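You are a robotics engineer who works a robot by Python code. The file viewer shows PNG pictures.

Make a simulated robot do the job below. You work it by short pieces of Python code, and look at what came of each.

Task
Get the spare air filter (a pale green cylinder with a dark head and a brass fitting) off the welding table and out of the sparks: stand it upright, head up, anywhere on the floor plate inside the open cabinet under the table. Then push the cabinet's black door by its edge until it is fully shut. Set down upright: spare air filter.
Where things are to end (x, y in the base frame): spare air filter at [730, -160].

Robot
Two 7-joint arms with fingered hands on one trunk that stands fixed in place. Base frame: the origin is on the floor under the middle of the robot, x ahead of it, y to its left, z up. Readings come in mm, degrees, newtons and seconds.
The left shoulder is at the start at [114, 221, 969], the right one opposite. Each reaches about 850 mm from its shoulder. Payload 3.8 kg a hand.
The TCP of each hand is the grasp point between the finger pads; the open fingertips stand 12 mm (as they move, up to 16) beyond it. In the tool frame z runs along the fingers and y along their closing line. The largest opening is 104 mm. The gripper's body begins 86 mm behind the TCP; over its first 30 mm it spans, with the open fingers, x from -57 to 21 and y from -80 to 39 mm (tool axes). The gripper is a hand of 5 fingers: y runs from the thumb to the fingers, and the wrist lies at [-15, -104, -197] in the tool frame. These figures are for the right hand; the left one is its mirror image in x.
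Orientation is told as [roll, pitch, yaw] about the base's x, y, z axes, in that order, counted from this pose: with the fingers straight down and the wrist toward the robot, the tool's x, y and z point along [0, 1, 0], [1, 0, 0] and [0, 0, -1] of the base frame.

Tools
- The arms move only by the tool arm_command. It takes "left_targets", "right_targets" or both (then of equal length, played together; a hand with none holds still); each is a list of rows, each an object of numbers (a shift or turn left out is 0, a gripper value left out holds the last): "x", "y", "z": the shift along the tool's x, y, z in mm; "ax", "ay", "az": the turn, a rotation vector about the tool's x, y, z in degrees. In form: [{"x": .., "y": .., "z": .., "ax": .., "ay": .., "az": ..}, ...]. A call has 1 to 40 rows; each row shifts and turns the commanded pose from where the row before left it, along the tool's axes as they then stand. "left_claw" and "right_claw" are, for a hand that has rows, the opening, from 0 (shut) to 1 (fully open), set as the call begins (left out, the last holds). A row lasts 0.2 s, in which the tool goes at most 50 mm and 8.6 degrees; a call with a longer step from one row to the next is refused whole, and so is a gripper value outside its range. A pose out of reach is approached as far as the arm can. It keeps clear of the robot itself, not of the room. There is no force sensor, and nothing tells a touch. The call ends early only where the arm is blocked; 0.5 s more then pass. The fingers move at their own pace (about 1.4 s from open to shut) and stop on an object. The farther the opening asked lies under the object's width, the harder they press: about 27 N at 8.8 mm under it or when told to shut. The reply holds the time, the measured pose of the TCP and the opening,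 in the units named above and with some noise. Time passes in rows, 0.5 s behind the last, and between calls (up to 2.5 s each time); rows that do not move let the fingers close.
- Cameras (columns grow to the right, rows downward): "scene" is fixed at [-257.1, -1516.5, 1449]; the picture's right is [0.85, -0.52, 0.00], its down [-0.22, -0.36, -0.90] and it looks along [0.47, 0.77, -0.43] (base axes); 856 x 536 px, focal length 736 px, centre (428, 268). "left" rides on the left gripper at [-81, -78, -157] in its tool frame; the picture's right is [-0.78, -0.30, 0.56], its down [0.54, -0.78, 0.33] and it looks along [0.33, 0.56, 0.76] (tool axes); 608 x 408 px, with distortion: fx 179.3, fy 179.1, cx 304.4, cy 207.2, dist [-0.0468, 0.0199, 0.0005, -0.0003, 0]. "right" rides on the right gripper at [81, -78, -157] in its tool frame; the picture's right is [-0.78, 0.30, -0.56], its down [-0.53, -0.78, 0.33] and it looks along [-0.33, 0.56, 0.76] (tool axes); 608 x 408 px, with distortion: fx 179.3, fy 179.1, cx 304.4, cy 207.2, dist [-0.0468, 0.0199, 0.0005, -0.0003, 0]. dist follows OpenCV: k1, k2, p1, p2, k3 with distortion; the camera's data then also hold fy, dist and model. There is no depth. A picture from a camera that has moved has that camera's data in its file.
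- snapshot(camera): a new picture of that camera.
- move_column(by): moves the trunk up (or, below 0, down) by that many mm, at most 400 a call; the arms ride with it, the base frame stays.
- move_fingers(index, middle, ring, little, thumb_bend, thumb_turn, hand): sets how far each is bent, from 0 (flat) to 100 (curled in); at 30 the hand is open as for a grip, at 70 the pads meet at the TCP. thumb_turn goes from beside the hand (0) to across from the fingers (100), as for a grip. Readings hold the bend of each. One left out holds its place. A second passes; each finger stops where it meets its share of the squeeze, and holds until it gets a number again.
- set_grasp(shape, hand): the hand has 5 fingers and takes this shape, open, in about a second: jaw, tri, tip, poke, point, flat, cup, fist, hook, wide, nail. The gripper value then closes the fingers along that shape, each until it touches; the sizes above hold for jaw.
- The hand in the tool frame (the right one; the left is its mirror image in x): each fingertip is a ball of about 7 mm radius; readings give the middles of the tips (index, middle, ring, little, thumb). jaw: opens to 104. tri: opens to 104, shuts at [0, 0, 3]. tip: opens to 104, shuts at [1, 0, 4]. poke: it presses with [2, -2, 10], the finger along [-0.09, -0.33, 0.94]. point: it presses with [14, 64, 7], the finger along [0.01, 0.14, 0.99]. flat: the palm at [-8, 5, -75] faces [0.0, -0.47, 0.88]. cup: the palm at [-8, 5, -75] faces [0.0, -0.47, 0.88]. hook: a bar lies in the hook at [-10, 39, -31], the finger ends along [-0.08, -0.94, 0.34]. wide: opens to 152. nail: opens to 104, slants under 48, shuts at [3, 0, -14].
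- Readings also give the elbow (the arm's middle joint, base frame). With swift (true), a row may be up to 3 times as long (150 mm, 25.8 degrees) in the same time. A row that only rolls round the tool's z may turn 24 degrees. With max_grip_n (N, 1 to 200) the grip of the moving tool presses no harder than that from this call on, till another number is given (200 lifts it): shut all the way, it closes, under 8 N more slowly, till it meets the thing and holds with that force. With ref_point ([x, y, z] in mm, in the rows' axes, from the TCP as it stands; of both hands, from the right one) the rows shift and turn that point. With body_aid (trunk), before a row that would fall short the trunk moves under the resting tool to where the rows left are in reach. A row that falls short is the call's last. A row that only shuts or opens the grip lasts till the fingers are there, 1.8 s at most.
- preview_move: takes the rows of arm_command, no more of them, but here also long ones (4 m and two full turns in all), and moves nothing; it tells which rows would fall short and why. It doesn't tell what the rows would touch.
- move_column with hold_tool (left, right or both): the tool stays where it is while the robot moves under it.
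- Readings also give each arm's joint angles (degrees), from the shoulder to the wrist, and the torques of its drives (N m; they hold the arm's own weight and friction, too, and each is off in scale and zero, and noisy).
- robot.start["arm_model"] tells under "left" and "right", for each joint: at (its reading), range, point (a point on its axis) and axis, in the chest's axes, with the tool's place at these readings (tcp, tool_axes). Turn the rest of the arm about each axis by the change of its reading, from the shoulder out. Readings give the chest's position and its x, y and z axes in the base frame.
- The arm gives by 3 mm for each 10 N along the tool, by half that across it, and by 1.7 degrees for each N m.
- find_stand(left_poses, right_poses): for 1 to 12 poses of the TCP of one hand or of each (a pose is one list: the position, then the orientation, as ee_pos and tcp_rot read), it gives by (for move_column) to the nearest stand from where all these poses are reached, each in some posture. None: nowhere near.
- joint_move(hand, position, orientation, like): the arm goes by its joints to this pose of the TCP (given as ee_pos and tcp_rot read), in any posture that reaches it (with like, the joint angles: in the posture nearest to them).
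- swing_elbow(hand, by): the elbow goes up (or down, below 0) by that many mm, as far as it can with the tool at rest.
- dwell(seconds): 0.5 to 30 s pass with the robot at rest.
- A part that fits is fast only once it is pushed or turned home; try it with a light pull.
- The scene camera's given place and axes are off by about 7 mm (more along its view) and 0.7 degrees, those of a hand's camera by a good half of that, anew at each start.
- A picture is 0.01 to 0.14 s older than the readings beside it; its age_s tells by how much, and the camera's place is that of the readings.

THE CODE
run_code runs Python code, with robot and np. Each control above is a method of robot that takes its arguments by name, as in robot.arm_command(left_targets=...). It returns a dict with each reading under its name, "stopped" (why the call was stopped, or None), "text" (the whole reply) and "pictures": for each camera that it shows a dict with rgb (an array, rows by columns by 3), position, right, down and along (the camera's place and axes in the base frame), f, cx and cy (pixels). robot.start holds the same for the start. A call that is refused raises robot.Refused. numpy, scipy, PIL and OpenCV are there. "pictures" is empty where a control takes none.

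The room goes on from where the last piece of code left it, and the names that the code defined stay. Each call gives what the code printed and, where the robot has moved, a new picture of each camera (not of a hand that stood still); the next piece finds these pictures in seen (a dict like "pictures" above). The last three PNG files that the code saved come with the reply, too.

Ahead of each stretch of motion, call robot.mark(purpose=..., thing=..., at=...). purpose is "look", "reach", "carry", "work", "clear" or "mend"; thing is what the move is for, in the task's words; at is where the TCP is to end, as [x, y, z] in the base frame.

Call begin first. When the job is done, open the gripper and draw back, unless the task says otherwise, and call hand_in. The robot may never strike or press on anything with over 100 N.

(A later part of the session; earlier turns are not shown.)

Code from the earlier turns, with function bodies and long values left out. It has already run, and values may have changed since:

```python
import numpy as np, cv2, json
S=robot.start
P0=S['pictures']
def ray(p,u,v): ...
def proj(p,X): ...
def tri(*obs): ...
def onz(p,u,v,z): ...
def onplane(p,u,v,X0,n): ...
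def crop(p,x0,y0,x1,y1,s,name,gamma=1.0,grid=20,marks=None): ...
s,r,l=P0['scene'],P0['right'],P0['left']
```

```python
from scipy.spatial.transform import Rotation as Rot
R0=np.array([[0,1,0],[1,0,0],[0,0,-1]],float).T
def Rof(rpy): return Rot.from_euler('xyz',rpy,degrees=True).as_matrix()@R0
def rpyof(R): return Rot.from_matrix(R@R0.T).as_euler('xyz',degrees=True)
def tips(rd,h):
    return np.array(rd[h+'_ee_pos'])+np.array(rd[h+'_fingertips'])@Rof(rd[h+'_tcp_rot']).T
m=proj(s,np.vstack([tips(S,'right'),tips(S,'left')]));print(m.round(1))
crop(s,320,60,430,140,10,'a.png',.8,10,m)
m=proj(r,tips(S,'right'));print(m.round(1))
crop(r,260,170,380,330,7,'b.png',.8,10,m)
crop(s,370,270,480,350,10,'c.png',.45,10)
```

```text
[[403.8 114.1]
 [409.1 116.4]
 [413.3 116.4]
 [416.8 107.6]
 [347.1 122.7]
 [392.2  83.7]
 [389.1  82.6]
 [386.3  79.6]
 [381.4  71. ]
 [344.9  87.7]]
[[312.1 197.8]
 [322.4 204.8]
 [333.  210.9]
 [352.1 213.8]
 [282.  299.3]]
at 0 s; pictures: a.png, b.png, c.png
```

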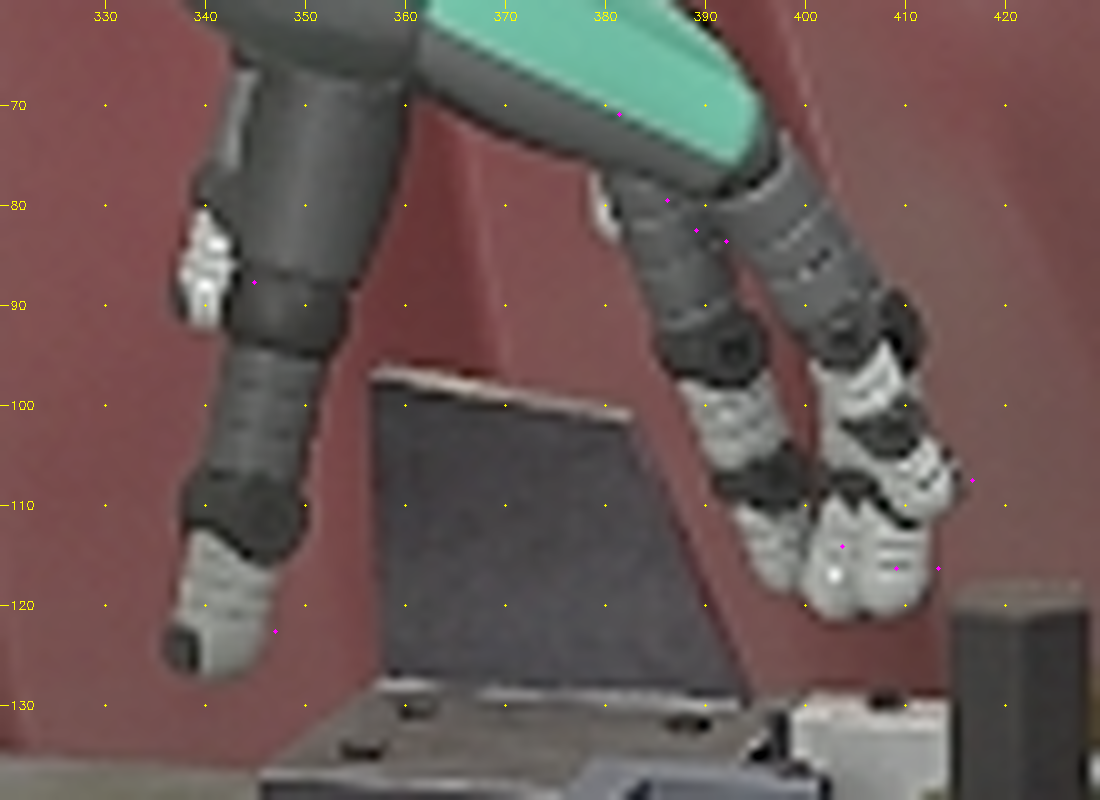

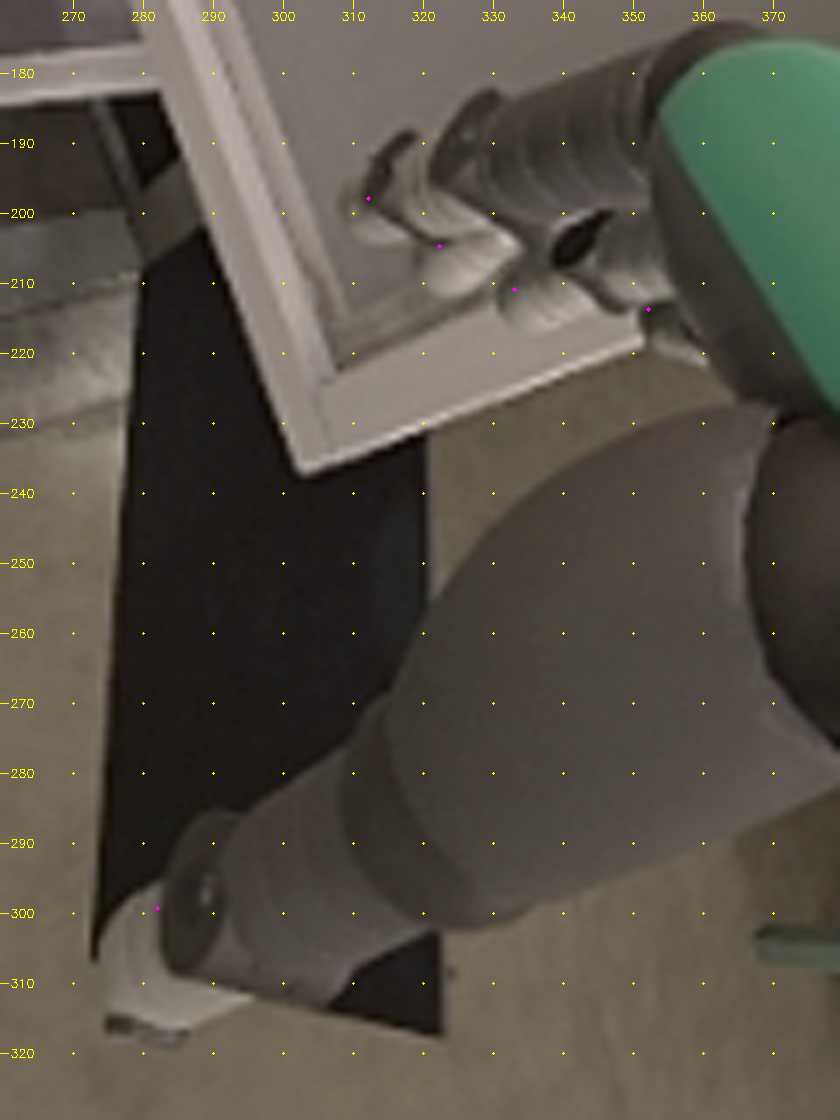

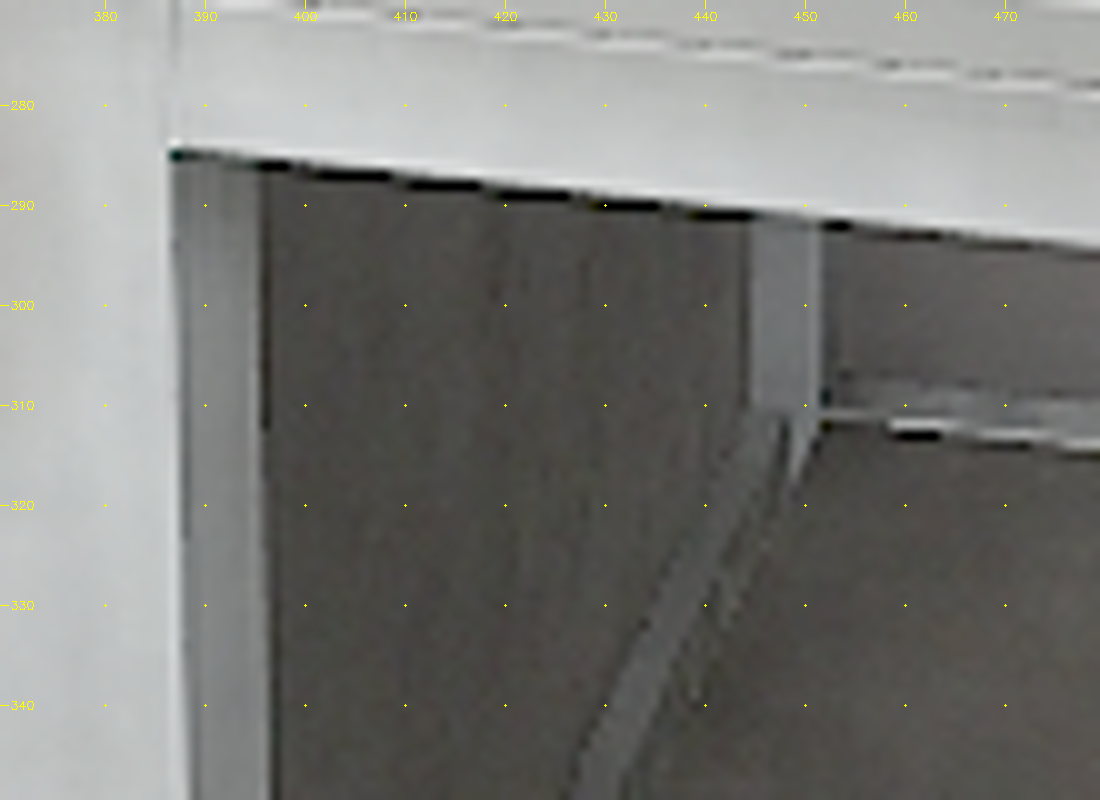

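```python
from scipy.optimize import least_squares
def corr(p,d):
    q=dict(p);Rm=Rot.from_rotvec(np.radians(d[3:])).as_matrix()
    B=np.array([p['right'],p['down'],p['along']],float)
    B=np.linalg.svd(B)[0]@np.linalg.svd(B)[2]
    q['position']=np.array(p['position'])+np.array(d[:3])@B
    B2=Rm.T@B
    q['right'],q['down'],q['along']=B2
    return q
par=dict(yaw=-45,uA=353,uA2=1135,wA=245,zT=730,uL=429,uR=1060,wF=248,zO=669,zS=190,t=70,zB=122,uD=356,uD2=1130,
  fx=637,fy=-21,ft=1028,fs=976,zt=803,wT=345,hu=1055,hw=247,ang=65,L=629,zD=668,zD0=195,gu=730,gw=-10,gz=804,eu=300,ew=140,ez=120,ju=527,jw=518,jz=813,wB=900)
names=list(par)
def world(g,u,w,z):
    a=np.radians(g['yaw']);return np.array([u*np.cos(a)-w*np.sin(a),u*np.sin(a)+w*np.cos(a),z])
def model(g):
    W=lambda u,w,z:world(g,u,w,z);a=np.radians(g['ang'])
    du,dw=-np.cos(a),-np.sin(a)
    tr=tips(S,'right');tl=tips(S,'left')
    return [
    (W(g['uA'],g['wA'],g['zT']),dict(s=(355.3,257),r=(140,188.5),l=(426,286.5))),
    (W(g['uA2'],g['wA'],g['zT']),dict(s=(706,291.5))),
    (W(g['uL'],g['wF'],g['zO']),dict(s=(386.5,284.5),r=(176,194))),
    (W(g['uR'],g['wF'],g['zO']),dict(s=(663.5,314.3))),
    (W(g['uL'],g['wF'],g['zS']),dict(s=(391,446))),
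    (W(g['uL'],g['wF']+g['t'],g['zS']),dict(s=(399,429))),
    (W(g['uL'],g['wF'],g['zB']),dict(s=(391,467),r=(176.5,233))),
    (W(g['uD'],g['wF'],g['zB']),dict(s=(365.5,463),r=(159,235.5))),
    (W(g['uD2'],g['wF'],g['zB']),dict(s=(665,511))),
    (W(g['uR'],g['wF'],g['zS']),dict(s=(638,484))),
    (np.array([g['fx'],g['fy'],g['ft']]),dict(s=(421.3,119.3),r=(176,22),l=(317.3,182))),
    (np.array([g['fx'],g['fy'],g['fs']]),dict(s=(421.3,139.5),r=(176.5,47),l=(328,193))),
    (np.array([g['fx'],g['fy'],g['zt']]),dict(s=(421.7,207),r=(177.5,110),l=(356,216))),
    (W(g['hu'],g['hw'],g['zD']),dict(s=(657.5,316))),
    (W(g['hu']+du*g['L'],g['hw']+dw*g['L'],g['zD']),dict(s=(500.5,462.3),r=(323,317.5))),
    (W(g['hu']+du*g['L'],g['hw']+dw*g['L'],g['zD0']),dict(r=(272.5,306.5))),
    (W(g['hu'],g['hw'],g['zD0']),dict(s=(634,484),r=(279.8,208))),
    (W(g['gu'],g['gw'],g['gz']),dict(s=(497.5,297.5),r=(302.5,237.5))),
    (W(g['eu'],g['ew'],g['ez']),dict(s=(331,485),r=(150,261),l=(453.5,307))),
    (W(g['ju'],g['jw'],g['jz']),dict(s=(452,194),r=(195.5,91.5))),
    (tr[4],dict(s=(341.3,123))),(tr[0],dict(s=(397.8,114.8))),(tr[1],dict(s=(403.3,117.3))),(tr[2],dict(s=(408.3,117.3))),(tl[4],dict(s=(339.7,88.5))),
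    ]
def res(x):
    g=dict(zip(names,x[18:]));cams={k:corr(p,x[6*i:6*i+6]) for i,(k,p) in enumerate(zip('srl',(s,r,l)))}
    o=[]
    for X,ob in model(g):
        for k,uv in ob.items(): o+=list((proj(cams[k],X)[0]-uv)/0.7)
    # table edge
    for k,uvs in dict(s=[(370,217),(490,227),(600,237),(700,246)],r=[(110,137),(200,141),(266,143.5)],l=[(414,137),(380,258),(359,328)]).items():
        for uv in uvs:
            X=onz2(cams[k],*uv,g['zt']);a=np.radians(g['yaw']);o.append((X@[-np.sin(a),np.cos(a),0]-g['wT'])/(8 if k=='s' else 4))
    o+=list(x[0:3]/[5,5,9])+list(x[3:6]/.45)+list(x[6:9]/2.5)+list(x[9:12]/.27)+list(x[12:15]/2.5)+list(x[15:18]/.27)
    o.append((g['wB']-900));o.append((g['hw']-g['wF'])/15)
    return np.array(o)
def onz2(p,u,v,z):
    o,d=ray(p,u,v);return o+d*(z-o[2])/d[2]
sol=least_squares(res,np.r_[np.zeros(18),[par[k] for k in names]],loss='soft_l1',f_scale=1.5)
G=dict(zip(names,sol.x[18:]));cov=np.linalg.inv(sol.jac.T@sol.jac);sd=np.sqrt(np.diag(cov))
print(sol.x[:18].reshape(3,6).round(2));print({k:(round(float(v),1),round(float(e),1)) for (k,v),e in zip(G.items(),sd[18:])})
print(res(sol.x).round(1))
CS,CR,CL=sol.x[0:6],sol.x[6:12],sol.x[12:18]
sc,rc,lc=corr(s,CS),corr(r,CR),corr(l,CL)
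```

```text
[[ 5.6   1.56  1.55  0.12  0.15  0.19]
 [ 0.16 -0.76  4.98 -0.34 -0.08  0.34]
 [-1.83 -2.62 -2.42 -0.03  0.16 -0.2 ]]
{'yaw': (-45.1, 0.3), 'uA': (357.9, 2.3), 'uA2': (1145.6, 4.5), 'wA': (250.1, 3.7), 'zT': (734.3, 3.1), 'uL': (434.1, 2.5), 'uR': (1067.0, 4.3), 'wF': (249.4, 4.5), 'zO': (670.3, 3.7), 'zS': (193.7, 6.9), 't': (75.0, 3.7), 'zB': (123.2, 7.3), 'uD': (360.0, 3.4), 'uD2': (1140.5, 5.3), 'fx': (649.4, 2.8), 'fy': (-19.6, 3.3), 'ft': (1020.4, 2.2), 'fs': (973.9, 2.5), 'zt': (798.8, 3.0), 'wT': (350.8, 4.4), 'hu': (1055.3, 4.3), 'hw': (238.8, 7.1), 'ang': (64.7, 0.3), 'L': (618.3, 5.3), 'zD': (670.4, 3.8), 'zD0': (201.9, 7.5), 'gu': (734.0, 2.0), 'gw': (-7.7, 4.5), 'gz': (801.4, 2.9), 'eu': (302.6, 3.3), 'ew': (140.9, 4.8), 'ez': (127.5, 7.7), 'ju': (534.2, 3.0), 'jw': (518.8, 6.7), 'jz': (812.7, 4.1), 'wB': (900.0, 1.0)}
[-0.7  0.   0.1 -1.4  0.5 -0.3 -0.   0.4 -0.2  0.3 -0.1 -0.5  0.2 -0.1
  0.1 -0.  -0.5 -0.2  0.9  0.1 -0.2 -0.2 -0.2 -0.3  0.7  1.5 -0.   0.
 -0.3  0.2 -0.2  1.   0.1 -0.3 -0.8  0.2 -0.  -0.7  0.3  1.4 -0.2 -1.6
 -0.  -0.  -0.9  1.5 -0.6  0.6  1.2 -0.2 -0.1  0.3  0.1 -0.1 -0.3 -0.7
 -0.9 -0.5 -0.5  1.5  0.  -0.  -0.   0.   0.4  0.1 -0.6 -0.4  0.4  0.2
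 -0.5  0.4  0.6 -0.5  0.2  0.6  0.8 -0.1  0.5 -0.5 -0.7 -0.5  0.3  0.3
 -0.2  0.1 -0.3 -0.5 -0.5 -0.4 -0.1  0.4  0.5  0.5  1.1  0.3  0.2  0.3
  0.3  0.4  0.1 -0.3  2.  -1.2 -0.3  1.3 -0.7 -1.  -1.  -0.1  0.6 -0.7
  0.  -0.7]
at 0 s; pictures: none, as the robot has not moved
```

```python
def Rside(head,pitch,roll=0):
    h,p=np.radians([head,pitch])
    z=np.array([np.cos(h)*np.cos(p),np.sin(h)*np.cos(p),-np.sin(p)])
    x=np.array([np.cos(h)*np.sin(p),np.sin(h)*np.sin(p),np.cos(p)])
    return np.array([x,np.cross(z,x),z]).T@Rot.from_rotvec([0,0,np.radians(roll)]).as_matrix()
def pose(p,R): return [float(v) for v in list(p)+list(rpyof(R))]
for pitch in (0,15,25,35,45):
  for head in (15,30,45,60):
    out=[]
    for P in ([649,-20,935],[730,-160,325]):
        try:
            o=robot.find_stand(right_poses=[pose(P,Rside(head,pitch))])
            out.append({k:v for k,v in o.items() if k in('by',)} or o['text'])
        except robot.Refused as e: out.append(str(e))
    print(pitch,head,out)
print(o)
```

```text
0 15 [{'by': 0.0}, {'by': None}]
0 30 [{'by': 0.0}, {'by': None}]
0 45 [{'by': 0.0}, {'by': None}]
0 60 [{'by': 0.0}, {'by': None}]
15 15 [{'by': 0.0}, {'by': None}]
15 30 [{'by': 0.0}, {'by': None}]
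15 45 [{'by': 0.0}, {'by': None}]
15 60 [{'by': 0.0}, {'by': None}]
25 15 [{'by': 0.0}, {'by': None}]
25 30 [{'by': 0.0}, {'by': None}]
25 45 [{'by': 0.0}, {'by': None}]
25 60 [{'by': 0.0}, {'by': None}]
35 15 [{'by': 0.0}, {'by': None}]
35 30 [{'by': 0.0}, {'by': None}]
35 45 [{'by': 0.0}, {'by': None}]
35 60 [{'by': 0.0}, {'by': None}]
45 15 [{'by': 0.0}, {'by': None}]
45 30 [{'by': 0.0}, {'by': None}]
45 45 [{'by': 0.0}, {'by': None}]
45 60 [{'by': 0.0}, {'by': None}]
{'stopped': None, 'text': 'by: None', 'by': None, 'pictures': {}}
at 0 s; pictures: scene
```

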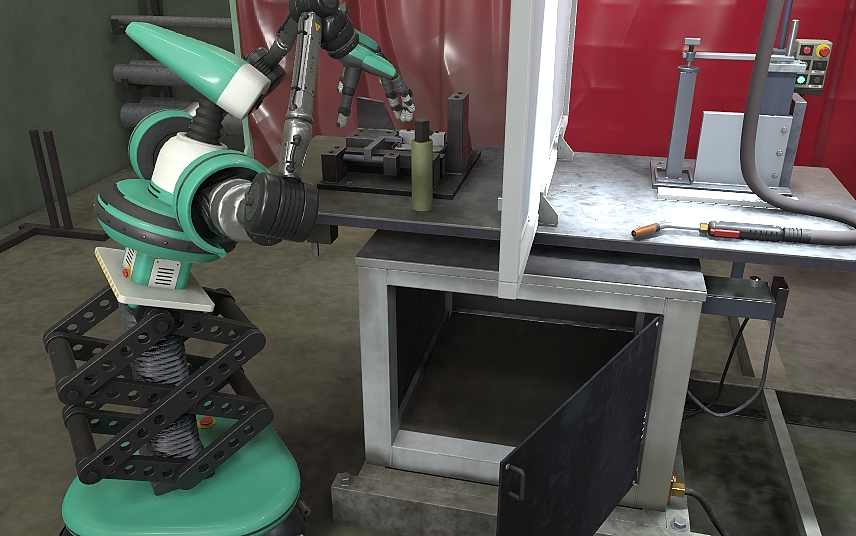

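```python
import time
def fs(P,R,hand='right'):
    return robot.find_stand(**{hand+'_poses':[pose(P,R)]})['by']
t=time.time()
for z in (345,395):
  for pitch in (30,45,60,75,90):
    print(z,pitch,[(head,fs([730,-160,z],Rside(head,pitch))) for head in (0,20,40,60,80)],round(time.time()-t))
```

```text
345 30 [(0, None), (20, None), (40, None), (60, None), (80, None)] 1
345 45 [(0, None), (20, None), (40, None), (60, None), (80, None)] 1
345 60 [(0, None), (20, None), (40, None), (60, None), (80, None)] 2
345 75 [(0, None), (20, None), (40, None), (60, None), (80, None)] 3
345 90 [(0, None), (20, None), (40, None), (60, None), (80, None)] 3
395 30 [(0, None), (20, None), (40, None), (60, None), (80, None)] 4
395 45 [(0, None), (20, None), (40, None), (60, None), (80, None)] 5
395 60 [(0, None), (20, None), (40, None), (60, None), (80, None)] 6
395 75 [(0, None), (20, None), (40, None), (60, None), (80, None)] 6
395 90 [(0, None), (20, None), (40, None), (60, None), (80, None)] 7
at 0 s; pictures: scene
```

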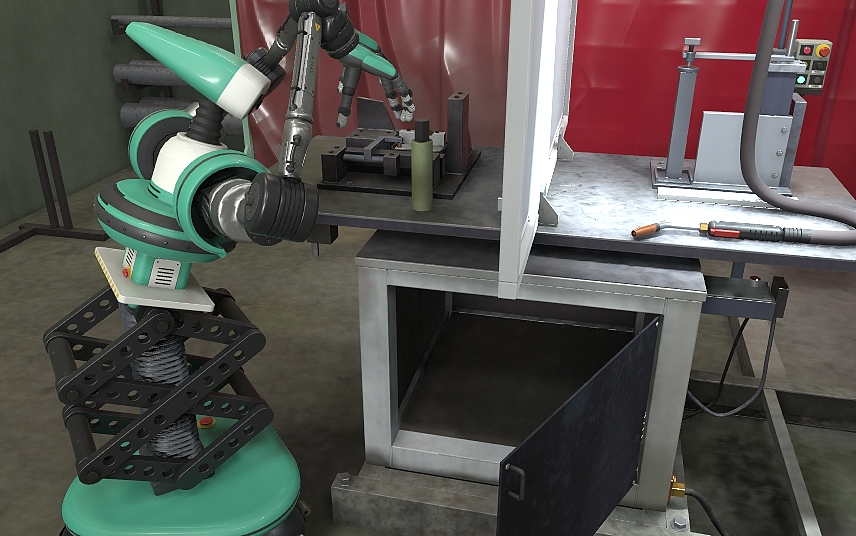

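```python
AM=S['arm_model']
def chain(hand,q,cp,cR):
    m=AM[hand];Rm=np.eye(3);t=np.zeros(3);pts=[];axs=[]
    for i in range(7):
        p=np.array(m['point'][i]);a=np.array(m['axis'][i]);a=a/np.linalg.norm(a)
        pts.append(Rm@p+t);axs.append(Rm@a)
        Ri=Rot.from_rotvec(a*np.radians(q[i]-m['at'][i])).as_matrix()
        t=Rm@(p-Ri@p)+t;Rm=Rm@Ri
    tcp=Rm@np.array(m['tcp'])+t;Rt=Rm@np.array(m['tool_axes']).T
    return cR@tcp+cp,cR@Rt,np.array(pts)@cR.T+cp,np.array(axs)@cR.T
def chest(rd): return np.array(rd['chest position']),np.array(rd['chest axes']).T
cp0,cR0=chest(S)
o=chain('right',S['right_joint angles'],cp0,cR0);print(o[0],o[2].round())
print(np.linalg.norm(np.diff(o[2],axis=0),axis=1))
for P in ([730,-160,700],[730,-160,600],[730,-160,550],[730,-160,500],[730,-160,450],[730,-160,420],[600,-200,400],[600,-200,350],[500,-250,350],[500,-250,300],[500,-250,250]):
    print(P,[fs(P,Rside(35,p)) for p in (0,30,45,60)],fs(P,R0))
```

```text
[ 341.39450399 -361.9589023  1134.60554122] [[ 114. -153.  969.]
 [ 114. -222.  969.]
 [ 110. -308.  987.]
 [ 111. -503. 1055.]
 [ 152. -480. 1153.]
 [ 237. -377. 1332.]
 [ 270. -377. 1288.]]
[ 69.00000587  87.6115248  206.53005692 109.03009684 223.02967302
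  55.01939928]
[730, -160, 700] [None, 0.0, 0.0, 0.0] 0.0
[730, -160, 600] [0.0, 0.0, 0.0, 0.0] 0.0
[730, -160, 550] [0.0, 0.0, 0.0, 0.0] 0.0
[730, -160, 500] [None, 0.0, 0.0, 0.0] 0.0
[730, -160, 450] [None, None, 0.0, 0.0] None
[730, -160, 420] [None, None, None, None] None
[600, -200, 400] [None, 0.0, 0.0, 0.0] 0.0
[600, -200, 350] [None, None, None, 0.0] 0.0
[500, -250, 350] [None, 0.0, None, 0.0] 0.0
[500, -250, 300] [None, None, 0.0, 0.0] 0.0
[500, -250, 250] [None, None, None, None] None
at 0 s; pictures: scene
```

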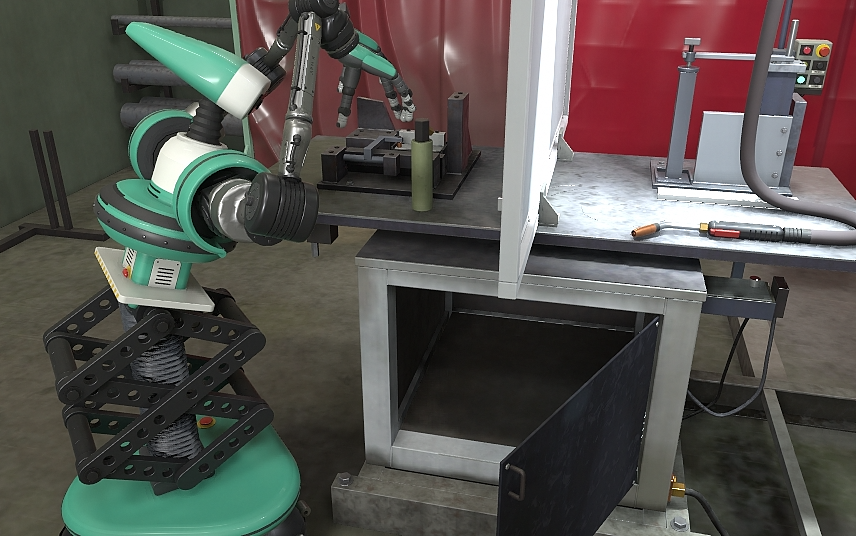

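```python
def row(p0,Ra,p1,Rb):
    d=Ra.T@(np.array(p1,float)-p0);a=Rot.from_matrix(Ra.T@Rb).as_rotvec(degrees=True)
    return dict(zip(('x','y','z','ax','ay','az'),[float(v) for v in np.r_[d,a]]))
def rows(p,R,way):
    o=[];p=np.array(p,float)
    for p1,R1 in way:
        o.append(row(p,R,p1,R1));p=np.array(p1,float);R=R1
    return o
pR,RR=np.array(S['right_ee_pos']),Rof(S['right_tcp_rot'])
for z in (450,400,350,320):
    o=robot.preview_move(right_targets=rows(pR,RR,[([500,-200,950],Rside(35,45)),([500,-250,600],Rside(35,45)),([730,-160,z],Rside(35,45))]))
    print(z,o['text'])
print({k:v for k,v in o.items() if k!='pictures'})
```

```text
450 right hand would fall short: row 1, 2, 3 (row 1: joint 4 at its end (1 is at the shoulder); short by 69.0 mm and 17.0 degrees; another posture of the arm reaches the last pose; with body_aid the robot looks for a place from which the rows are in reach)
right fingertips at the last pose, as now bent (base frame): [[767.0, -205.0, 452.0], [758.0, -212.0, 439.0], [746.0, -221.0, 430.0], [725.0, -233.0, 433.0], [696.0, -112.0, 448.0]]
400 right hand would fall short: row 1, 2, 3 (row 1: joint 4 at its end (1 is at the shoulder); short by 69.0 mm and 17.0 degrees; another posture of the arm reaches the last pose; with body_aid the robot looks for a place from which the rows are in reach)
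right fingertips at the last pose, as now bent (base frame): [[767.0, -205.0, 402.0], [758.0, -212.0, 389.0], [746.0, -221.0, 380.0], [725.0, -233.0, 383.0], [696.0, -112.0, 398.0]]
350 right hand would fall short: row 1, 2, 3 (row 1: joint 4 at its end (1 is at the shoulder); short by 69.0 mm and 17.0 degrees; the last pose is in reach with the trunk moved by -50.0 mm; with body_aid the robot looks for a place from which the rows are in reach)
right fingertips at the last pose, as now bent (base frame): [[767.0, -205.0, 352.0], [758.0, -212.0, 339.0], [746.0, -221.0, 330.0], [725.0, -233.0, 333.0], [696.0, -112.0, 348.0]]
320 right hand would fall short: row 1, 2, 3 (row 1: joint 4 at its end (1 is at the shoulder); short by 69.0 mm and 17.0 degrees; the last pose is in reach with the trunk moved by -50.0 mm; with body_aid the robot looks for a place from which the rows are in reach)
right fingertips at the last pose, as now bent (base frame): [[767.0, -205.0, 322.0], [758.0, -212.0, 309.0], [746.0, -221.0, 300.0], [725.0, -233.0, 303.0], [696.0, -112.0, 318.0]]
{'stopped': None, 'text': 'right hand would fall short: row 1, 2, 3 (row 1: joint 4 at its end (1 is at the shoulder); short by 69.0 mm and 17.0 degrees; the last pose is in reach with the trunk moved by -50.0 mm; with body_aid the robot looks for a place from which the rows are in reach)\nright fingertips at the last pose, as now bent (base frame): [[767.0, -205.0, 322.0], [758.0, -212.0, 309.0], [746.0, -221.0, 300.0], [725.0, -233.0, 303.0], [696.0, -112.0, 318.0]]', 'right hand would fall short': 'row 1, 2, 3 (row 1: joint 4 at its end (1 is at the shoulder); short by 69.0 mm and 17.0 degrees; the last pose is in reach with the trunk moved by -50.0 mm; with body_aid the robot looks for a place from which the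 rows are in reach)', 'right fingertips at the last pose, as now bent (base frame)': [[767.0, -205.0, 322.0], [758.0, -212.0, 309.0], [746.0, -221.0, 300.0], [725.0, -233.0, 303.0], [696.0, -112.0, 318.0]]}
at 0 s; pictures: scene
```

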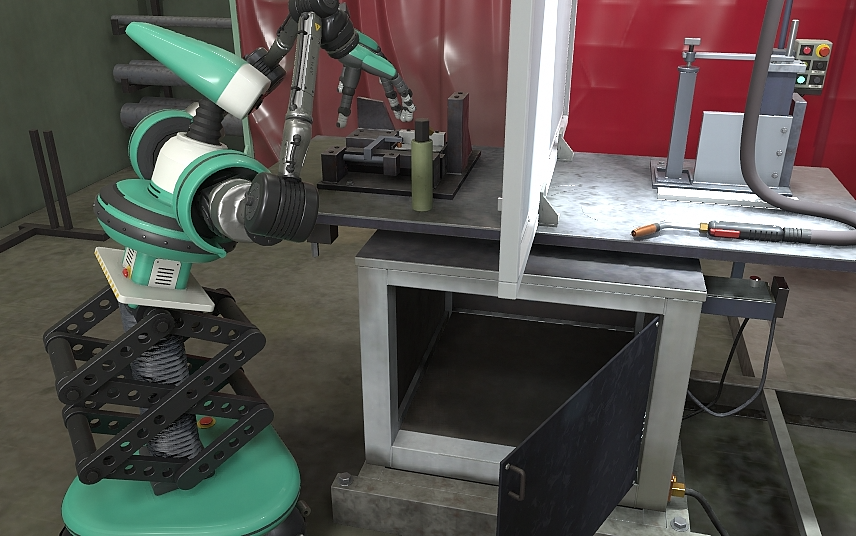

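```python
import re
def reach(P,R):
    t=robot.preview_move(right_targets=rows(pR,RR,[(P,R)]))['text'].split('\n')[0]
    m=re.search(r'trunk moved by (-?[\d.]+)',t)
    if m: return float(m.group(1))
    if 'another posture' in t or 'fall short' not in t: return 0
    return None
t=time.time()
for z in (300,320,345):
  for pitch in (0,10,20,30,40):
    print(z,pitch,[(head,reach([730,-160,z],Rside(head,pitch))) for head in (15,30,45,60)],round(time.time()-t))
print(robot.preview_move(right_targets=rows(pR,RR,[([730,-160,320],Rside(30,10))]))['text'])
```

```text
300 0 [(15, None), (30, None), (45, None), (60, None)] 3
300 10 [(15, None), (30, None), (45, None), (60, None)] 6
300 20 [(15, None), (30, None), (45, None), (60, None)] 9
300 30 [(15, None), (30, None), (45, None), (60, None)] 13
300 40 [(15, None), (30, None), (45, None), (60, None)] 17
320 0 [(15, None), (30, None), (45, None), (60, None)] 20
320 10 [(15, None), (30, None), (45, None), (60, None)] 23
320 20 [(15, None), (30, None), (45, None), (60, None)] 27
320 30 [(15, None), (30, None), (45, None), (60, None)] 31
320 40 [(15, None), (30, -50.0), (45, -50.0), (60, None)] 34
345 0 [(15, None), (30, None), (45, None), (60, None)] 38
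345 10 [(15, None), (30, None), (45, None), (60, None)] 41
345 20 [(15, None), (30, None), (45, None), (60, None)] 45
345 30 [(15, -50.0), (30, -50.0), (45, -50.0), (60, None)] 49
345 40 [(15, -50.0), (30, -50.0), (45, -50.0), (60, -50.0)] 52
right hand would fall short: row 1 (row 1: joint 4 at its end (1 is at the shoulder); short by 669.0 mm and 70.0 degrees; no clear posture reaches the last pose from here; with body_aid the robot looks for a place from which the rows are in reach)
right fingertips at the last pose, as now bent (base frame): [[761.0, -209.0, 325.0], [759.0, -211.0, 308.0], [753.0, -215.0, 292.0], [734.0, -224.0, 281.0], [701.0, -109.0, 319.0]]
at 0 s; pictures: scene
```

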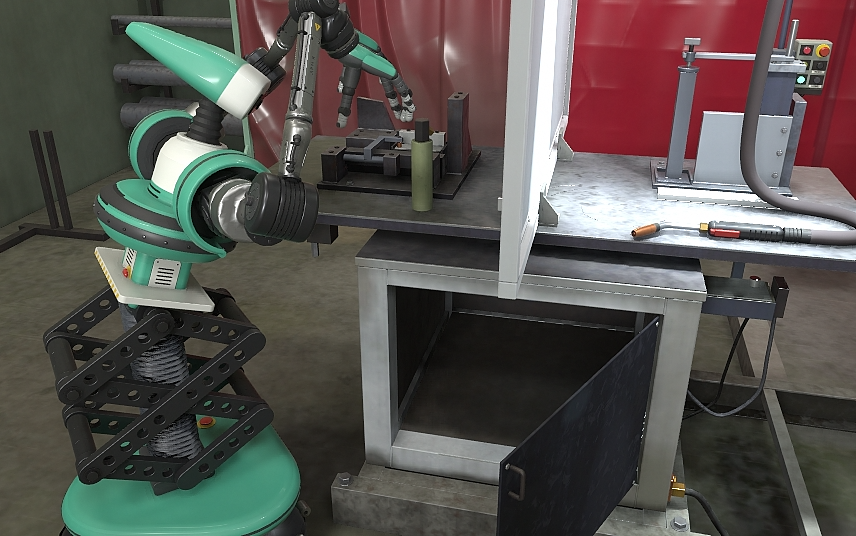

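```python
WR=np.array([-15,-104,-197.])
sh0=np.array([114,-222,969.])
def boundary(head,pitch,accept,lo=560,hi=740):
    d=Rside(head,pitch)[:,2]
    R=Rside(head,pitch)@Rot.from_rotvec([np.radians(28),0,0]).as_matrix()
    for i in range(7):
        m=(lo+hi)/2;w=sh0+d*m
        if reach(w-R@WR,R) in accept: lo=m
        else: hi=m
    return sh0+d*lo,lo
B0=[boundary(h,p,(0,)) for h,p in[(0,30),(0,60)]];print(B0)
B1=[boundary(h,p,(0,-50.)) for h,p in[(0,20),(0,35),(0,50),(0,65)]];print(B1)
```

```text
[(array([ 656.21309265, -222.        ,  655.953125  ]), 626.09375), (array([ 426.34375   , -222.        ,  428.00475557]), 624.6875)]
[(array([ 743.30040198, -222.        ,  739.95338527]), 669.6875), (array([ 672.94327772, -222.        ,  577.62370351]), 682.34375), (array([ 558.92954858, -222.        ,  438.75361203]), 692.1875), (array([ 407.71969191, -222.        ,  339.11608801]), 695.0)]
at 0 s; pictures: scene
```

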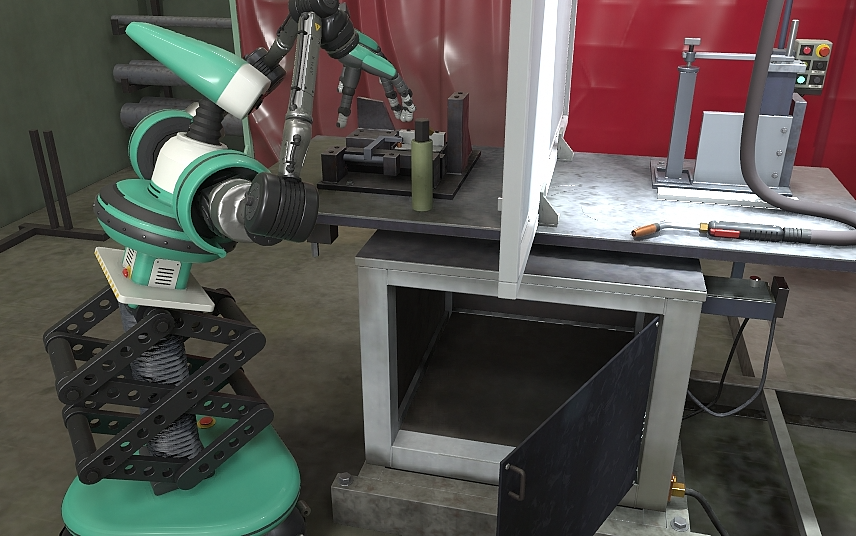

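```python
def uw(X):
    a=np.radians(G['yaw']);X=np.array(X,float);return np.array([X[0]*np.cos(a)+X[1]*np.sin(a),-X[0]*np.sin(a)+X[1]*np.cos(a),X[2]]).round()
W=lambda u,w,z:world(G,u,w,z)
for n,X in [('jig FL',onz(sc,317,187,812)),('jig FL l',onz(lc,297,312,812)),('table far left',onz(sc,316,136,800)),('cart',onz(rc,393,364,0)),('cart2',onz(rc,369,305,0)),
            ('tall post',tri((sc,458,95),(lc,242,165))[0]),('block',tri((sc,333,152),(lc,268,295))[0]),('base front',onz(rc,150,305,200)),('table edge l',onz(lc,338,405,800))]:
    print(n,X,uw(X))
for q4 in (120,130,140,144):
    q=list(S['right_joint angles']);q[3]=q4;o=chain('right',q,cp0,cR0);print(q4,np.linalg.norm(o[2][5]-o[2][1]))
from scipy.spatial.transform import Slerp
from scipy.interpolate import PchipInterpolator,CubicSpline
def smooth(t): return t*t*(3-2*t)
def path(keys,n,ease=True,ref=np.zeros(3)):
    # keys: list of (p,R); spline of the point ref (tool frame) and of the rotation
    Pk=np.array([np.array(p,float)+R@ref for p,R in keys]);Rk=Rot.from_matrix([R for p,R in keys])
    d=[max(np.linalg.norm(Pk[i+1]-Pk[i])/50,(Rk[i].inv()*Rk[i+1]).magnitude()*57.3/8.6,1e-3) for i in range(len(keys)-1)]
    tk=np.r_[0,np.cumsum(d)];tk/=tk[-1]
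    t=np.arange(1,n+1)/n
    if ease: t=0.45*t+0.55*smooth(t)
    t=np.clip(t,0,1)
    rv=(Rk[0].inv()*Rk).as_rotvec()
    if len(keys)>2: Pp=CubicSpline(tk,Pk,bc_type='natural')(t);rr=CubicSpline(tk,rv,bc_type='natural')(t)
    else: Pp=Pk[0]+np.outer(t,Pk[1]-Pk[0]);rr=np.outer(t,rv[1])
    Rr=(Rk[0]*Rot.from_rotvec(rr)).as_matrix()
    return [(Pp[i]-Rr[i]@ref,Rr[i]) for i in range(n)]
def maxstep(rw): return round(max(np.linalg.norm([q['x'],q['y'],q['z']]) for q in rw),1),round(max(np.linalg.norm([q['ax'],q['ay'],q['az']]) for q in rw),1)
Rg=Rside(50,35);Pg=np.array([647,-20,940.]);Ppre=Pg-95*Rg[:,2]
pL,RL=np.array(S['left_ee_pos']),Rof(S['left_tcp_rot'])
wayR=path([(pR,RR),(Ppre,Rg)],14,ref=WR*0.5)
wayL=path([(pL,RL),([400,290,1110],RL)],9);wayL+=[wayL[-1]]*5
rwR,rwL=rows(pR,RR,wayR),rows(pL,RL,wayL)
print(maxstep(rwR),maxstep(rwL))
for (p,R),(p2,_) in zip(wayR,wayL): print(p.round(),(p+R@WR).round(),round(np.linalg.norm(p+R@WR-sh0)),p2.round())
print(robot.preview_move(right_targets=rwR,left_targets=rwL)['text'])
```

```text
jig FL [473.2 227.7 812. ] [173. 496. 812.]
jig FL l [482.5 247.3 812. ] [165. 516. 812.]
table far left [700. 752. 800.] [ -39. 1027.  800.]
cart [  263.6 -2270.4     0. ] [ 1794. -1416.     0.]
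cart2 [  656.4 -1860.8     0. ] [1781. -849.    0.]
tall post [ 875.3  162.9 1020.2] [ 502.  735. 1020.]
block [541.8 270.1 887.3] [191. 574. 887.]
base front [ 158.3 -236.4  200. ] [279. -55. 200.]
table edge l [283.6 210.1 800. ] [ 51. 349. 800.]
120 362.5755738169628
130 317.3229602750836
140 269.7759097548285
144 250.21053924612983
(np.float64(37.0), np.float64(6.1)) (np.float64(44.4), np.float64(0.0))
[ 352. -347. 1127.] [ 245. -367. 1322.] 404 [ 499.   15. 1115.]
[ 366. -331. 1119.] [ 254. -356. 1310.] 393 [ 488.   44. 1115.]
[ 383. -310. 1108.] [ 266. -342. 1296.] 380 [ 475.   81. 1114.]
[ 402. -287. 1097.] [ 279. -326. 1279.] 366 [ 461.  121. 1113.]
[ 424. -262. 1085.] [ 293. -308. 1260.] 352 [ 446.  163. 1112.]
[ 446. -236. 1072.] [ 308. -289. 1239.] 339 [ 431.  203. 1112.]
[ 470. -211. 1060.] [ 323. -268. 1218.] 328 [ 418.  240. 1111.]
[ 493. -185. 1047.] [ 338. -247. 1196.] 320 [ 407.  270. 1110.]
[ 516. -161. 1036.] [ 353. -226. 1174.] 315 [ 400.  290. 1110.]
[ 537. -139. 1025.] [ 367. -205. 1154.] 314 [ 400.  290. 1110.]
[ 556. -120. 1015.] [ 380. -186. 1135.] 316 [ 400.  290. 1110.]
[ 573. -103. 1007.] [ 392. -168. 1119.] 320 [ 400.  290. 1110.]
[ 587.  -89. 1000.] [ 401. -154. 1105.] 325 [ 400.  290. 1110.]
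[597. -80. 994.] [ 408. -143. 1095.] 330 [ 400.  290. 1110.]
every row is in reach
left fingertips at the last pose, as now bent (base frame): [[459.0, 285.0, 1107.0], [460.0, 302.0, 1106.0], [461.0, 319.0, 1110.0], [458.0, 334.0, 1129.0], [342.0, 291.0, 1109.0]]
right fingertips at the last pose, as now bent (base frame): [[645.0, -113.0, 998.0], [640.0, -121.0, 983.0], [631.0, -131.0, 971.0], [614.0, -148.0, 970.0], [553.0, -41.0, 993.0]]
at 0 s; pictures: scene
```

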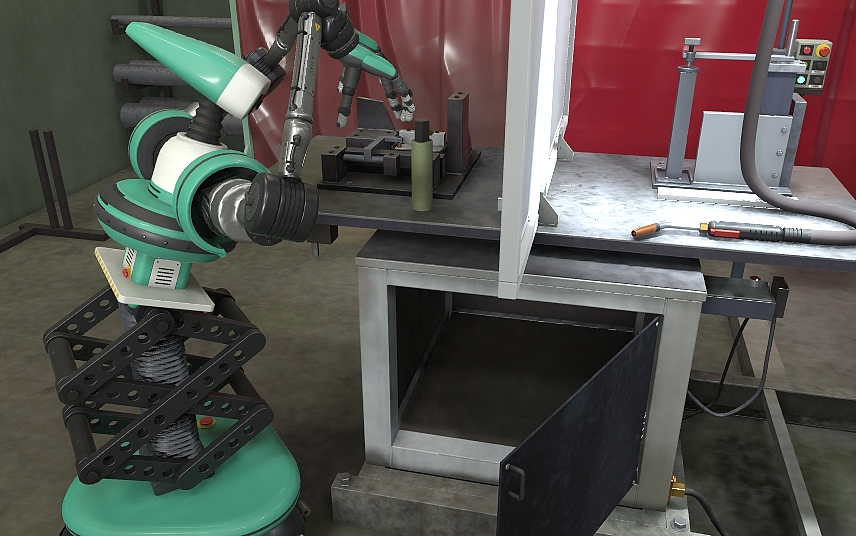

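```python
def prev(way,**k): return robot.preview_move(right_targets=rows(pR,RR,way),**k)['text'].split('\n')[0]
base=wayR[1::2]+[(Pg,Rg)]
for hd in (50,60,70,80):
    Rm=Rside(hd,35)
    car=path([(Pg+[0,0,30],Rg),(W(560,290,975),Rside((50+hd)/2,35)),(W(605,185,900),Rm),(W(620,175,700),Rm),(W(625,185,480),Rside(55,35))],22,ease=False)
    print(hd,prev(base+[(Pg+[0,0,30],Rg)]+car),min(round(np.linalg.norm(p+R@WR-sh0)) for p,R in car))
```

```text
50 every row is in reach 292
60 every row is in reach 318
70 every row is in reach 335
80 every row is in reach 346
at 0 s; pictures: scene
```

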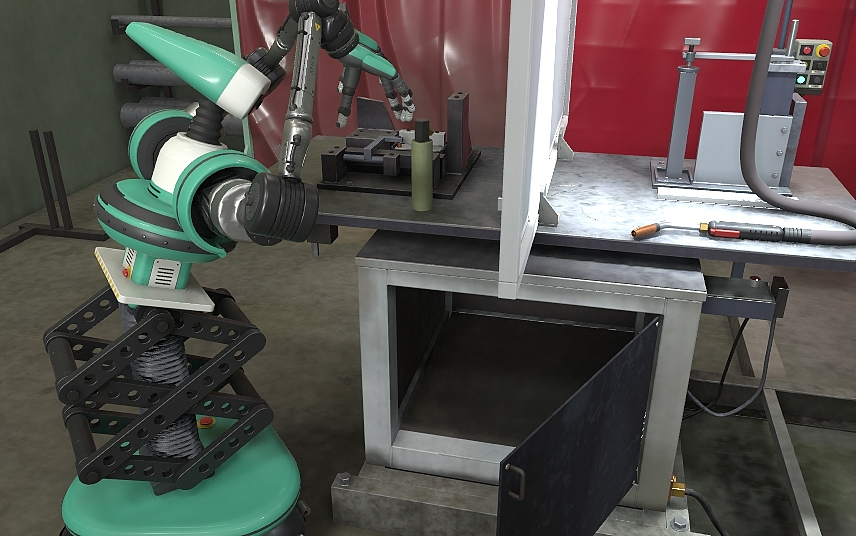

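```python
def show(o,hands=('right',)):
    print('stopped',o['stopped'],'t',o.get('time_s'))
    for h in hands:
        for k in ('ee_pos','tcp_rot','grip_width','bend','joint angles','joint torques','elbow'): print(' ',h,k,o.get(h+'_'+k))
    print('  chest',o.get('chest position'),o.get('chest axes'),o.get('trunk travel left (down, up)'))
robot.mark(purpose='reach',thing='spare air filter',at=[float(v) for v in Ppre.round()])
o=robot.arm_command(right_targets=rwR,left_targets=rwL)
show(o,('right','left'));cmdP,cmdR=wayR[-1];o1=o
```

```text
stopped None t 3.5
  right ee_pos [597.4, -80.2, 994.6]
  right tcp_rot [55.0, 0.2, -40.2]
  right grip_width 104.0
  right bend [30.0, 30.0, 30.0, 30.0, 30.0, 97.0]
  right joint angles [-5.8, 134.1, 48.7, 127.4, 62.4, -51.9, 153.2]
  right joint torques [11.27, 2.34, 5.08, -4.85, -0.8, 0.13, 0.03]
  right elbow [232.9, -412.9, 1157.4]
  left ee_pos [400.6, 290.8, 1112.4]
  left tcp_rot [0.0, 0.1, 0.1]
  left grip_width 103.6
  left bend [30.0, 30.0, 30.0, 30.0, 30.0, 97.0]
  left joint angles [149.7, 71.5, -63.5, 112.9, 101.9, -115.2, 44.1]
  left joint torques [6.28, -4.87, 4.78, -3.69, -0.55, 0.63, 0.07]
  left elbow [200.5, 490.9, 1053.7]
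  chest [75.7, -0.6, 984.7] [[0.93, 0.0, -0.3675], [0.0, 1.0, -0.0001], [0.3675, 0.0001, 0.93]] [-75.0, 381.0]
at 3 s; pictures: scene, right, left
```

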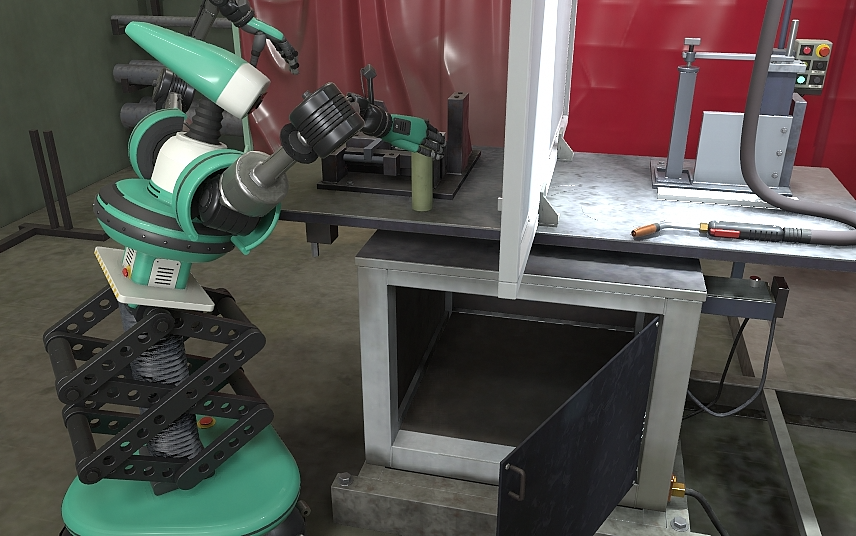

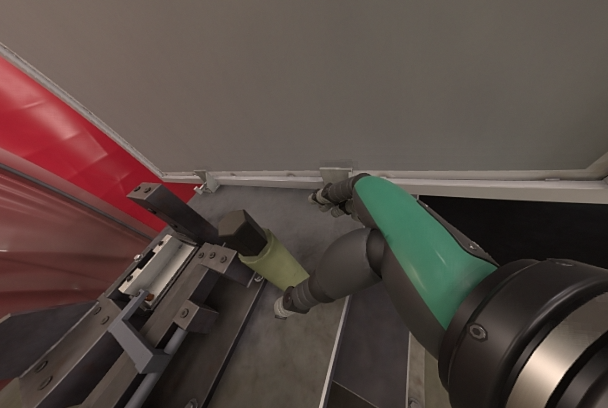

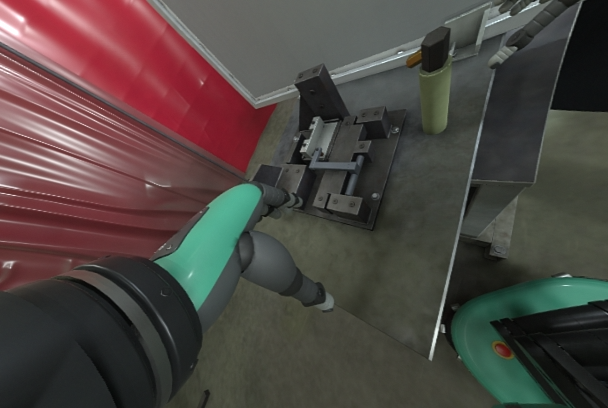

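```python
P1=dict(seen);r1,l1,s1=P1['right'],P1['left'],P1['scene']
def cylpts(x,y,z0,z1,rad,n=24):
    a=np.linspace(0,2*np.pi,n,endpoint=False)
    return np.vstack([np.c_[x+rad*np.cos(a),y+rad*np.sin(a),np.full(n,z)] for z in (z0,z1)])
fp=np.vstack([cylpts(G['fx'],G['fy'],G['zt'],G['fs'],26),[[G['fx'],G['fy'],G['ft']]]])
crop(r1,200,190,340,330,8,'a.png',.7,10,proj(corr(r1,CR),fp))
crop(l1,380,0,540,150,7,'b.png',.7,10,proj(corr(l1,CL),np.vstack([fp,tips(o1,'right')])))
```

```text
at 3 s; pictures: a.png, b.png
```

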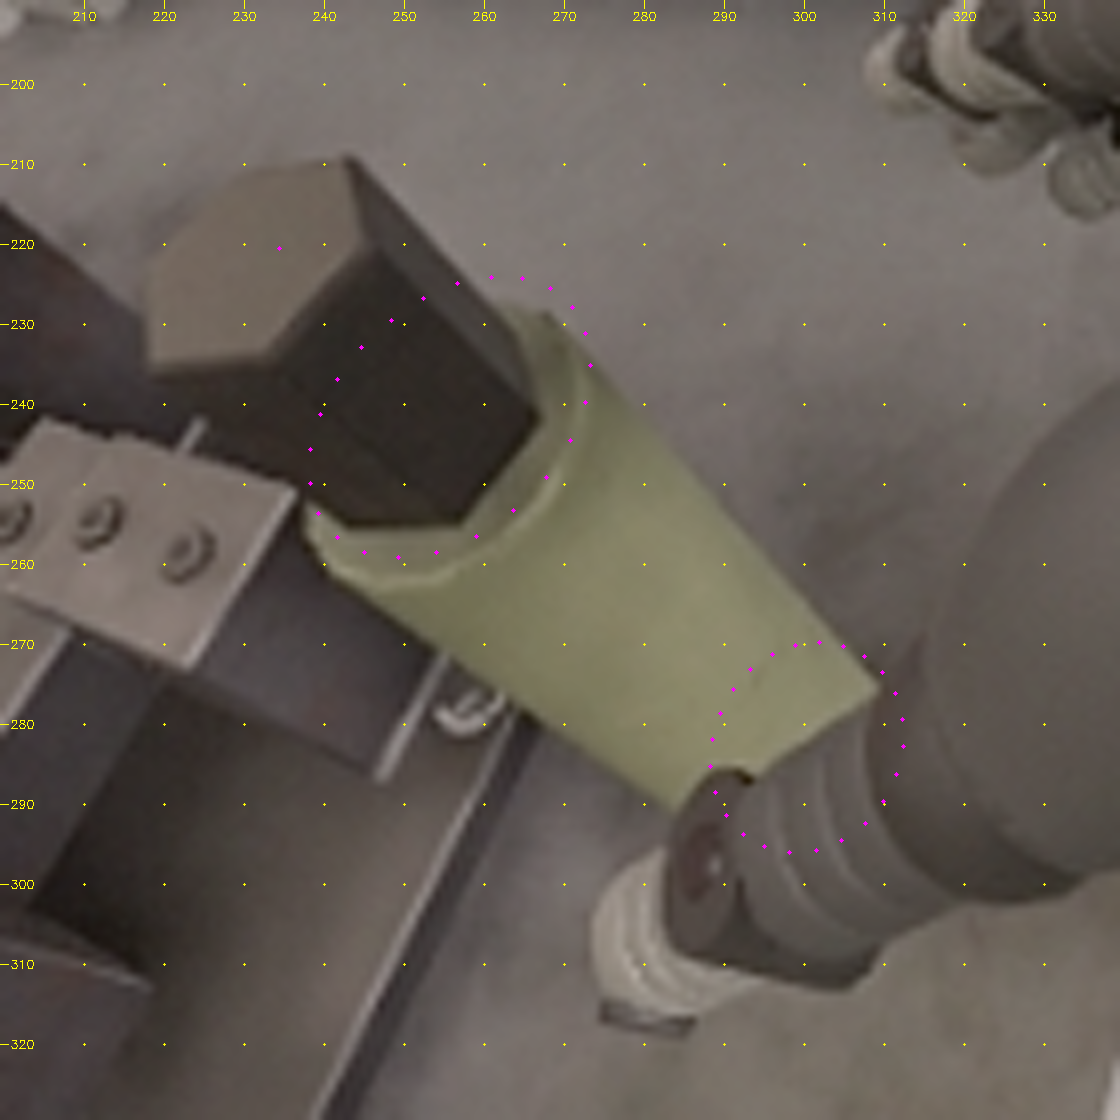

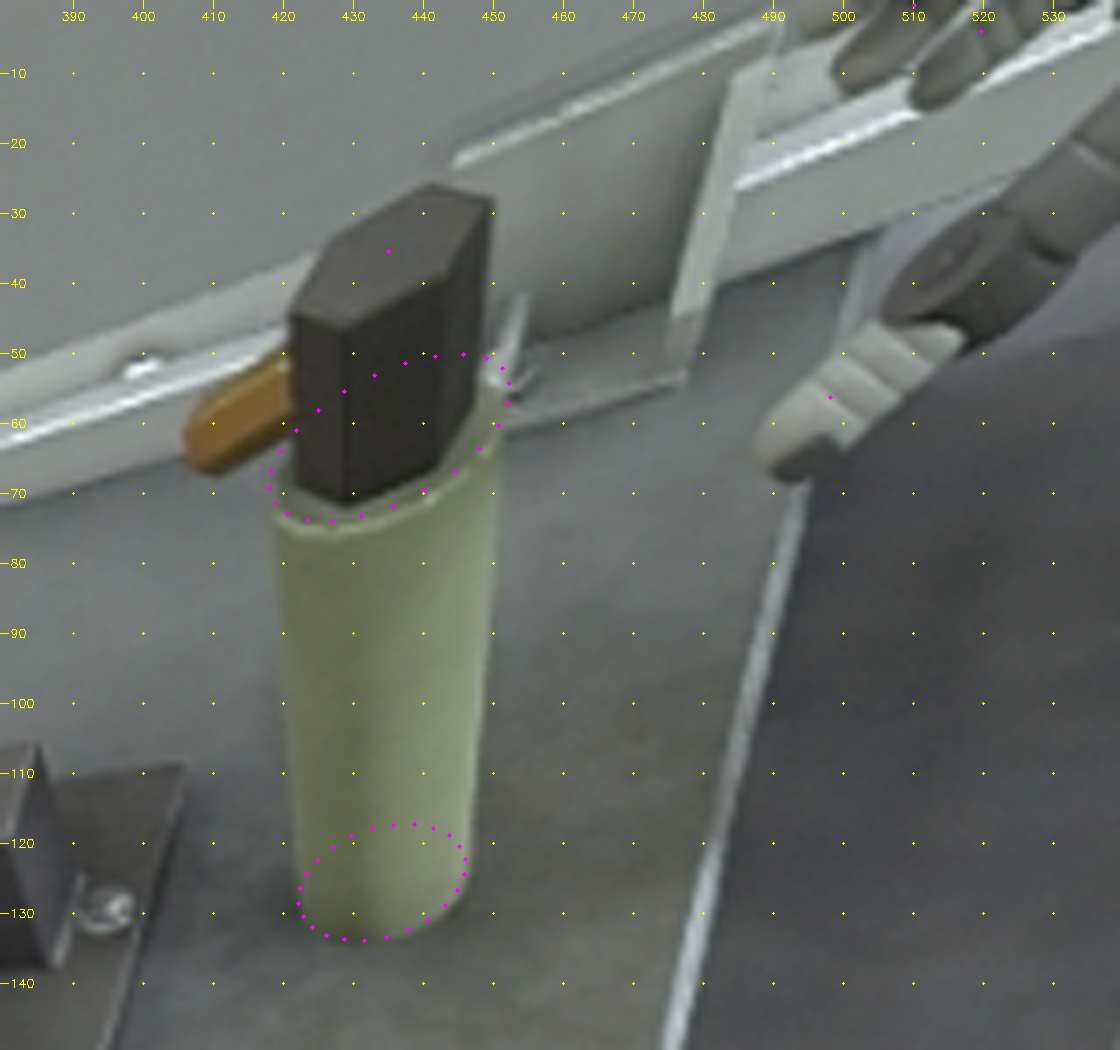

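```python
crop(l1,460,140,580,270,8,'a.png',.7,10,proj(corr(l1,CL),[W(G['uA'],G['wA'],G['zT']),W(G['eu'],G['ew'],G['ez'])]))
VIEWS={'s':(s,0),'r':(r,1),'l':(l,2),'r1':(r1,1),'l1':(l1,2)}
EXTRA=[(lambda g:np.array([g['fx'],g['fy'],g['ft']]),dict(r1=(231.8,222.4),l1=(435.3,35.7))),
       (lambda g:np.array([g['fx'],g['fy'],g['fs']]),dict(r1=(254.8,244.8),l1=(434.7,63.3))),
       (lambda g:np.array([g['fx'],g['fy'],g['zt']]),dict(l1=(434,125.5))),
       (lambda g:world(g,g['ju'],g['jw'],g['jz']),dict(l1=(405.5,108.5)))]
def res2(x):
    g=dict(zip(names,x[18:]));o=list(res(x))
    cams={k:corr(p,x[6*i:6*i+6]) for k,(p,i) in VIEWS.items()}
    for f,ob in EXTRA:
        for k,uv in ob.items(): o+=list((proj(cams[k],f(g))[0]-uv)/0.7)
    return np.array(o)
def fit():
    global sol,G,CS,CR,CL
    sol=least_squares(res2,sol.x,loss='soft_l1',f_scale=1.5)
    G=dict(zip(names,sol.x[18:]));sd=np.sqrt(np.diag(np.linalg.inv(sol.jac.T@sol.jac)))
    print(sol.x[:18].reshape(3,6).round(2));print({k:(round(float(v),1),round(float(e),1)) for (k,v),e in zip(G.items(),sd[18:])})
    print(res2(sol.x)[len(res(sol.x)):].round(1))
    CS,CR,CL=sol.x[0:6],sol.x[6:12],sol.x[12:18]
fit()
print(tri((r1,231.8,222.4),(l1,435.3,35.7)),tri((r1,231.8,222.4),(r,176,22)),tri((l,317.3,182),(l1,435.3,35.7)))
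```

```text
[[ 7.9   1.36  3.26  0.13  0.06  0.13]
 [ 0.15 -2.17  6.29 -0.15 -0.26  0.21]
 [-3.36 -1.88 -2.04 -0.06  0.07 -0.28]]
{'yaw': (-45.0, 0.3), 'uA': (357.5, 2.1), 'uA2': (1145.6, 4.2), 'wA': (251.3, 3.2), 'zT': (733.8, 2.8), 'uL': (433.5, 2.4), 'uR': (1067.3, 4.1), 'wF': (252.0, 4.0), 'zO': (669.0, 3.3), 'zS': (191.8, 6.1), 't': (75.2, 3.7), 'zB': (121.2, 6.4), 'uD': (359.2, 3.3), 'uD2': (1141.0, 5.0), 'fx': (649.7, 1.9), 'fy': (-17.0, 1.9), 'ft': (1021.0, 1.6), 'fs': (972.5, 1.8), 'zt': (798.8, 2.4), 'wT': (351.9, 3.7), 'hu': (1055.7, 4.1), 'hw': (242.7, 6.7), 'ang': (64.7, 0.3), 'L': (619.8, 5.1), 'zD': (668.5, 3.5), 'zD0': (199.0, 6.9), 'gu': (733.7, 1.9), 'gw': (-5.6, 4.2), 'gz': (800.4, 2.6), 'eu': (302.0, 3.0), 'ew': (142.8, 4.0), 'ez': (126.2, 6.8), 'ju': (533.6, 2.9), 'jw': (526.9, 4.3), 'jz': (809.1, 2.8), 'wB': (900.0, 1.0)}
[ 0.7  0.8 -0.2 -0.5 -0.4 -1.8 -0.4  0.1 -0.1  0.4  0.5 -0. ]
(array([ 644.9,  -15.7, 1020.7]), [2.6, 2.6]) (array([ 643.6,  -16.9, 1025. ]), [0.1, 0.1]) (array([ 648.8,  -19.1, 1015.2]), [0.7, 0.7])
at 3 s; pictures: a.png
```

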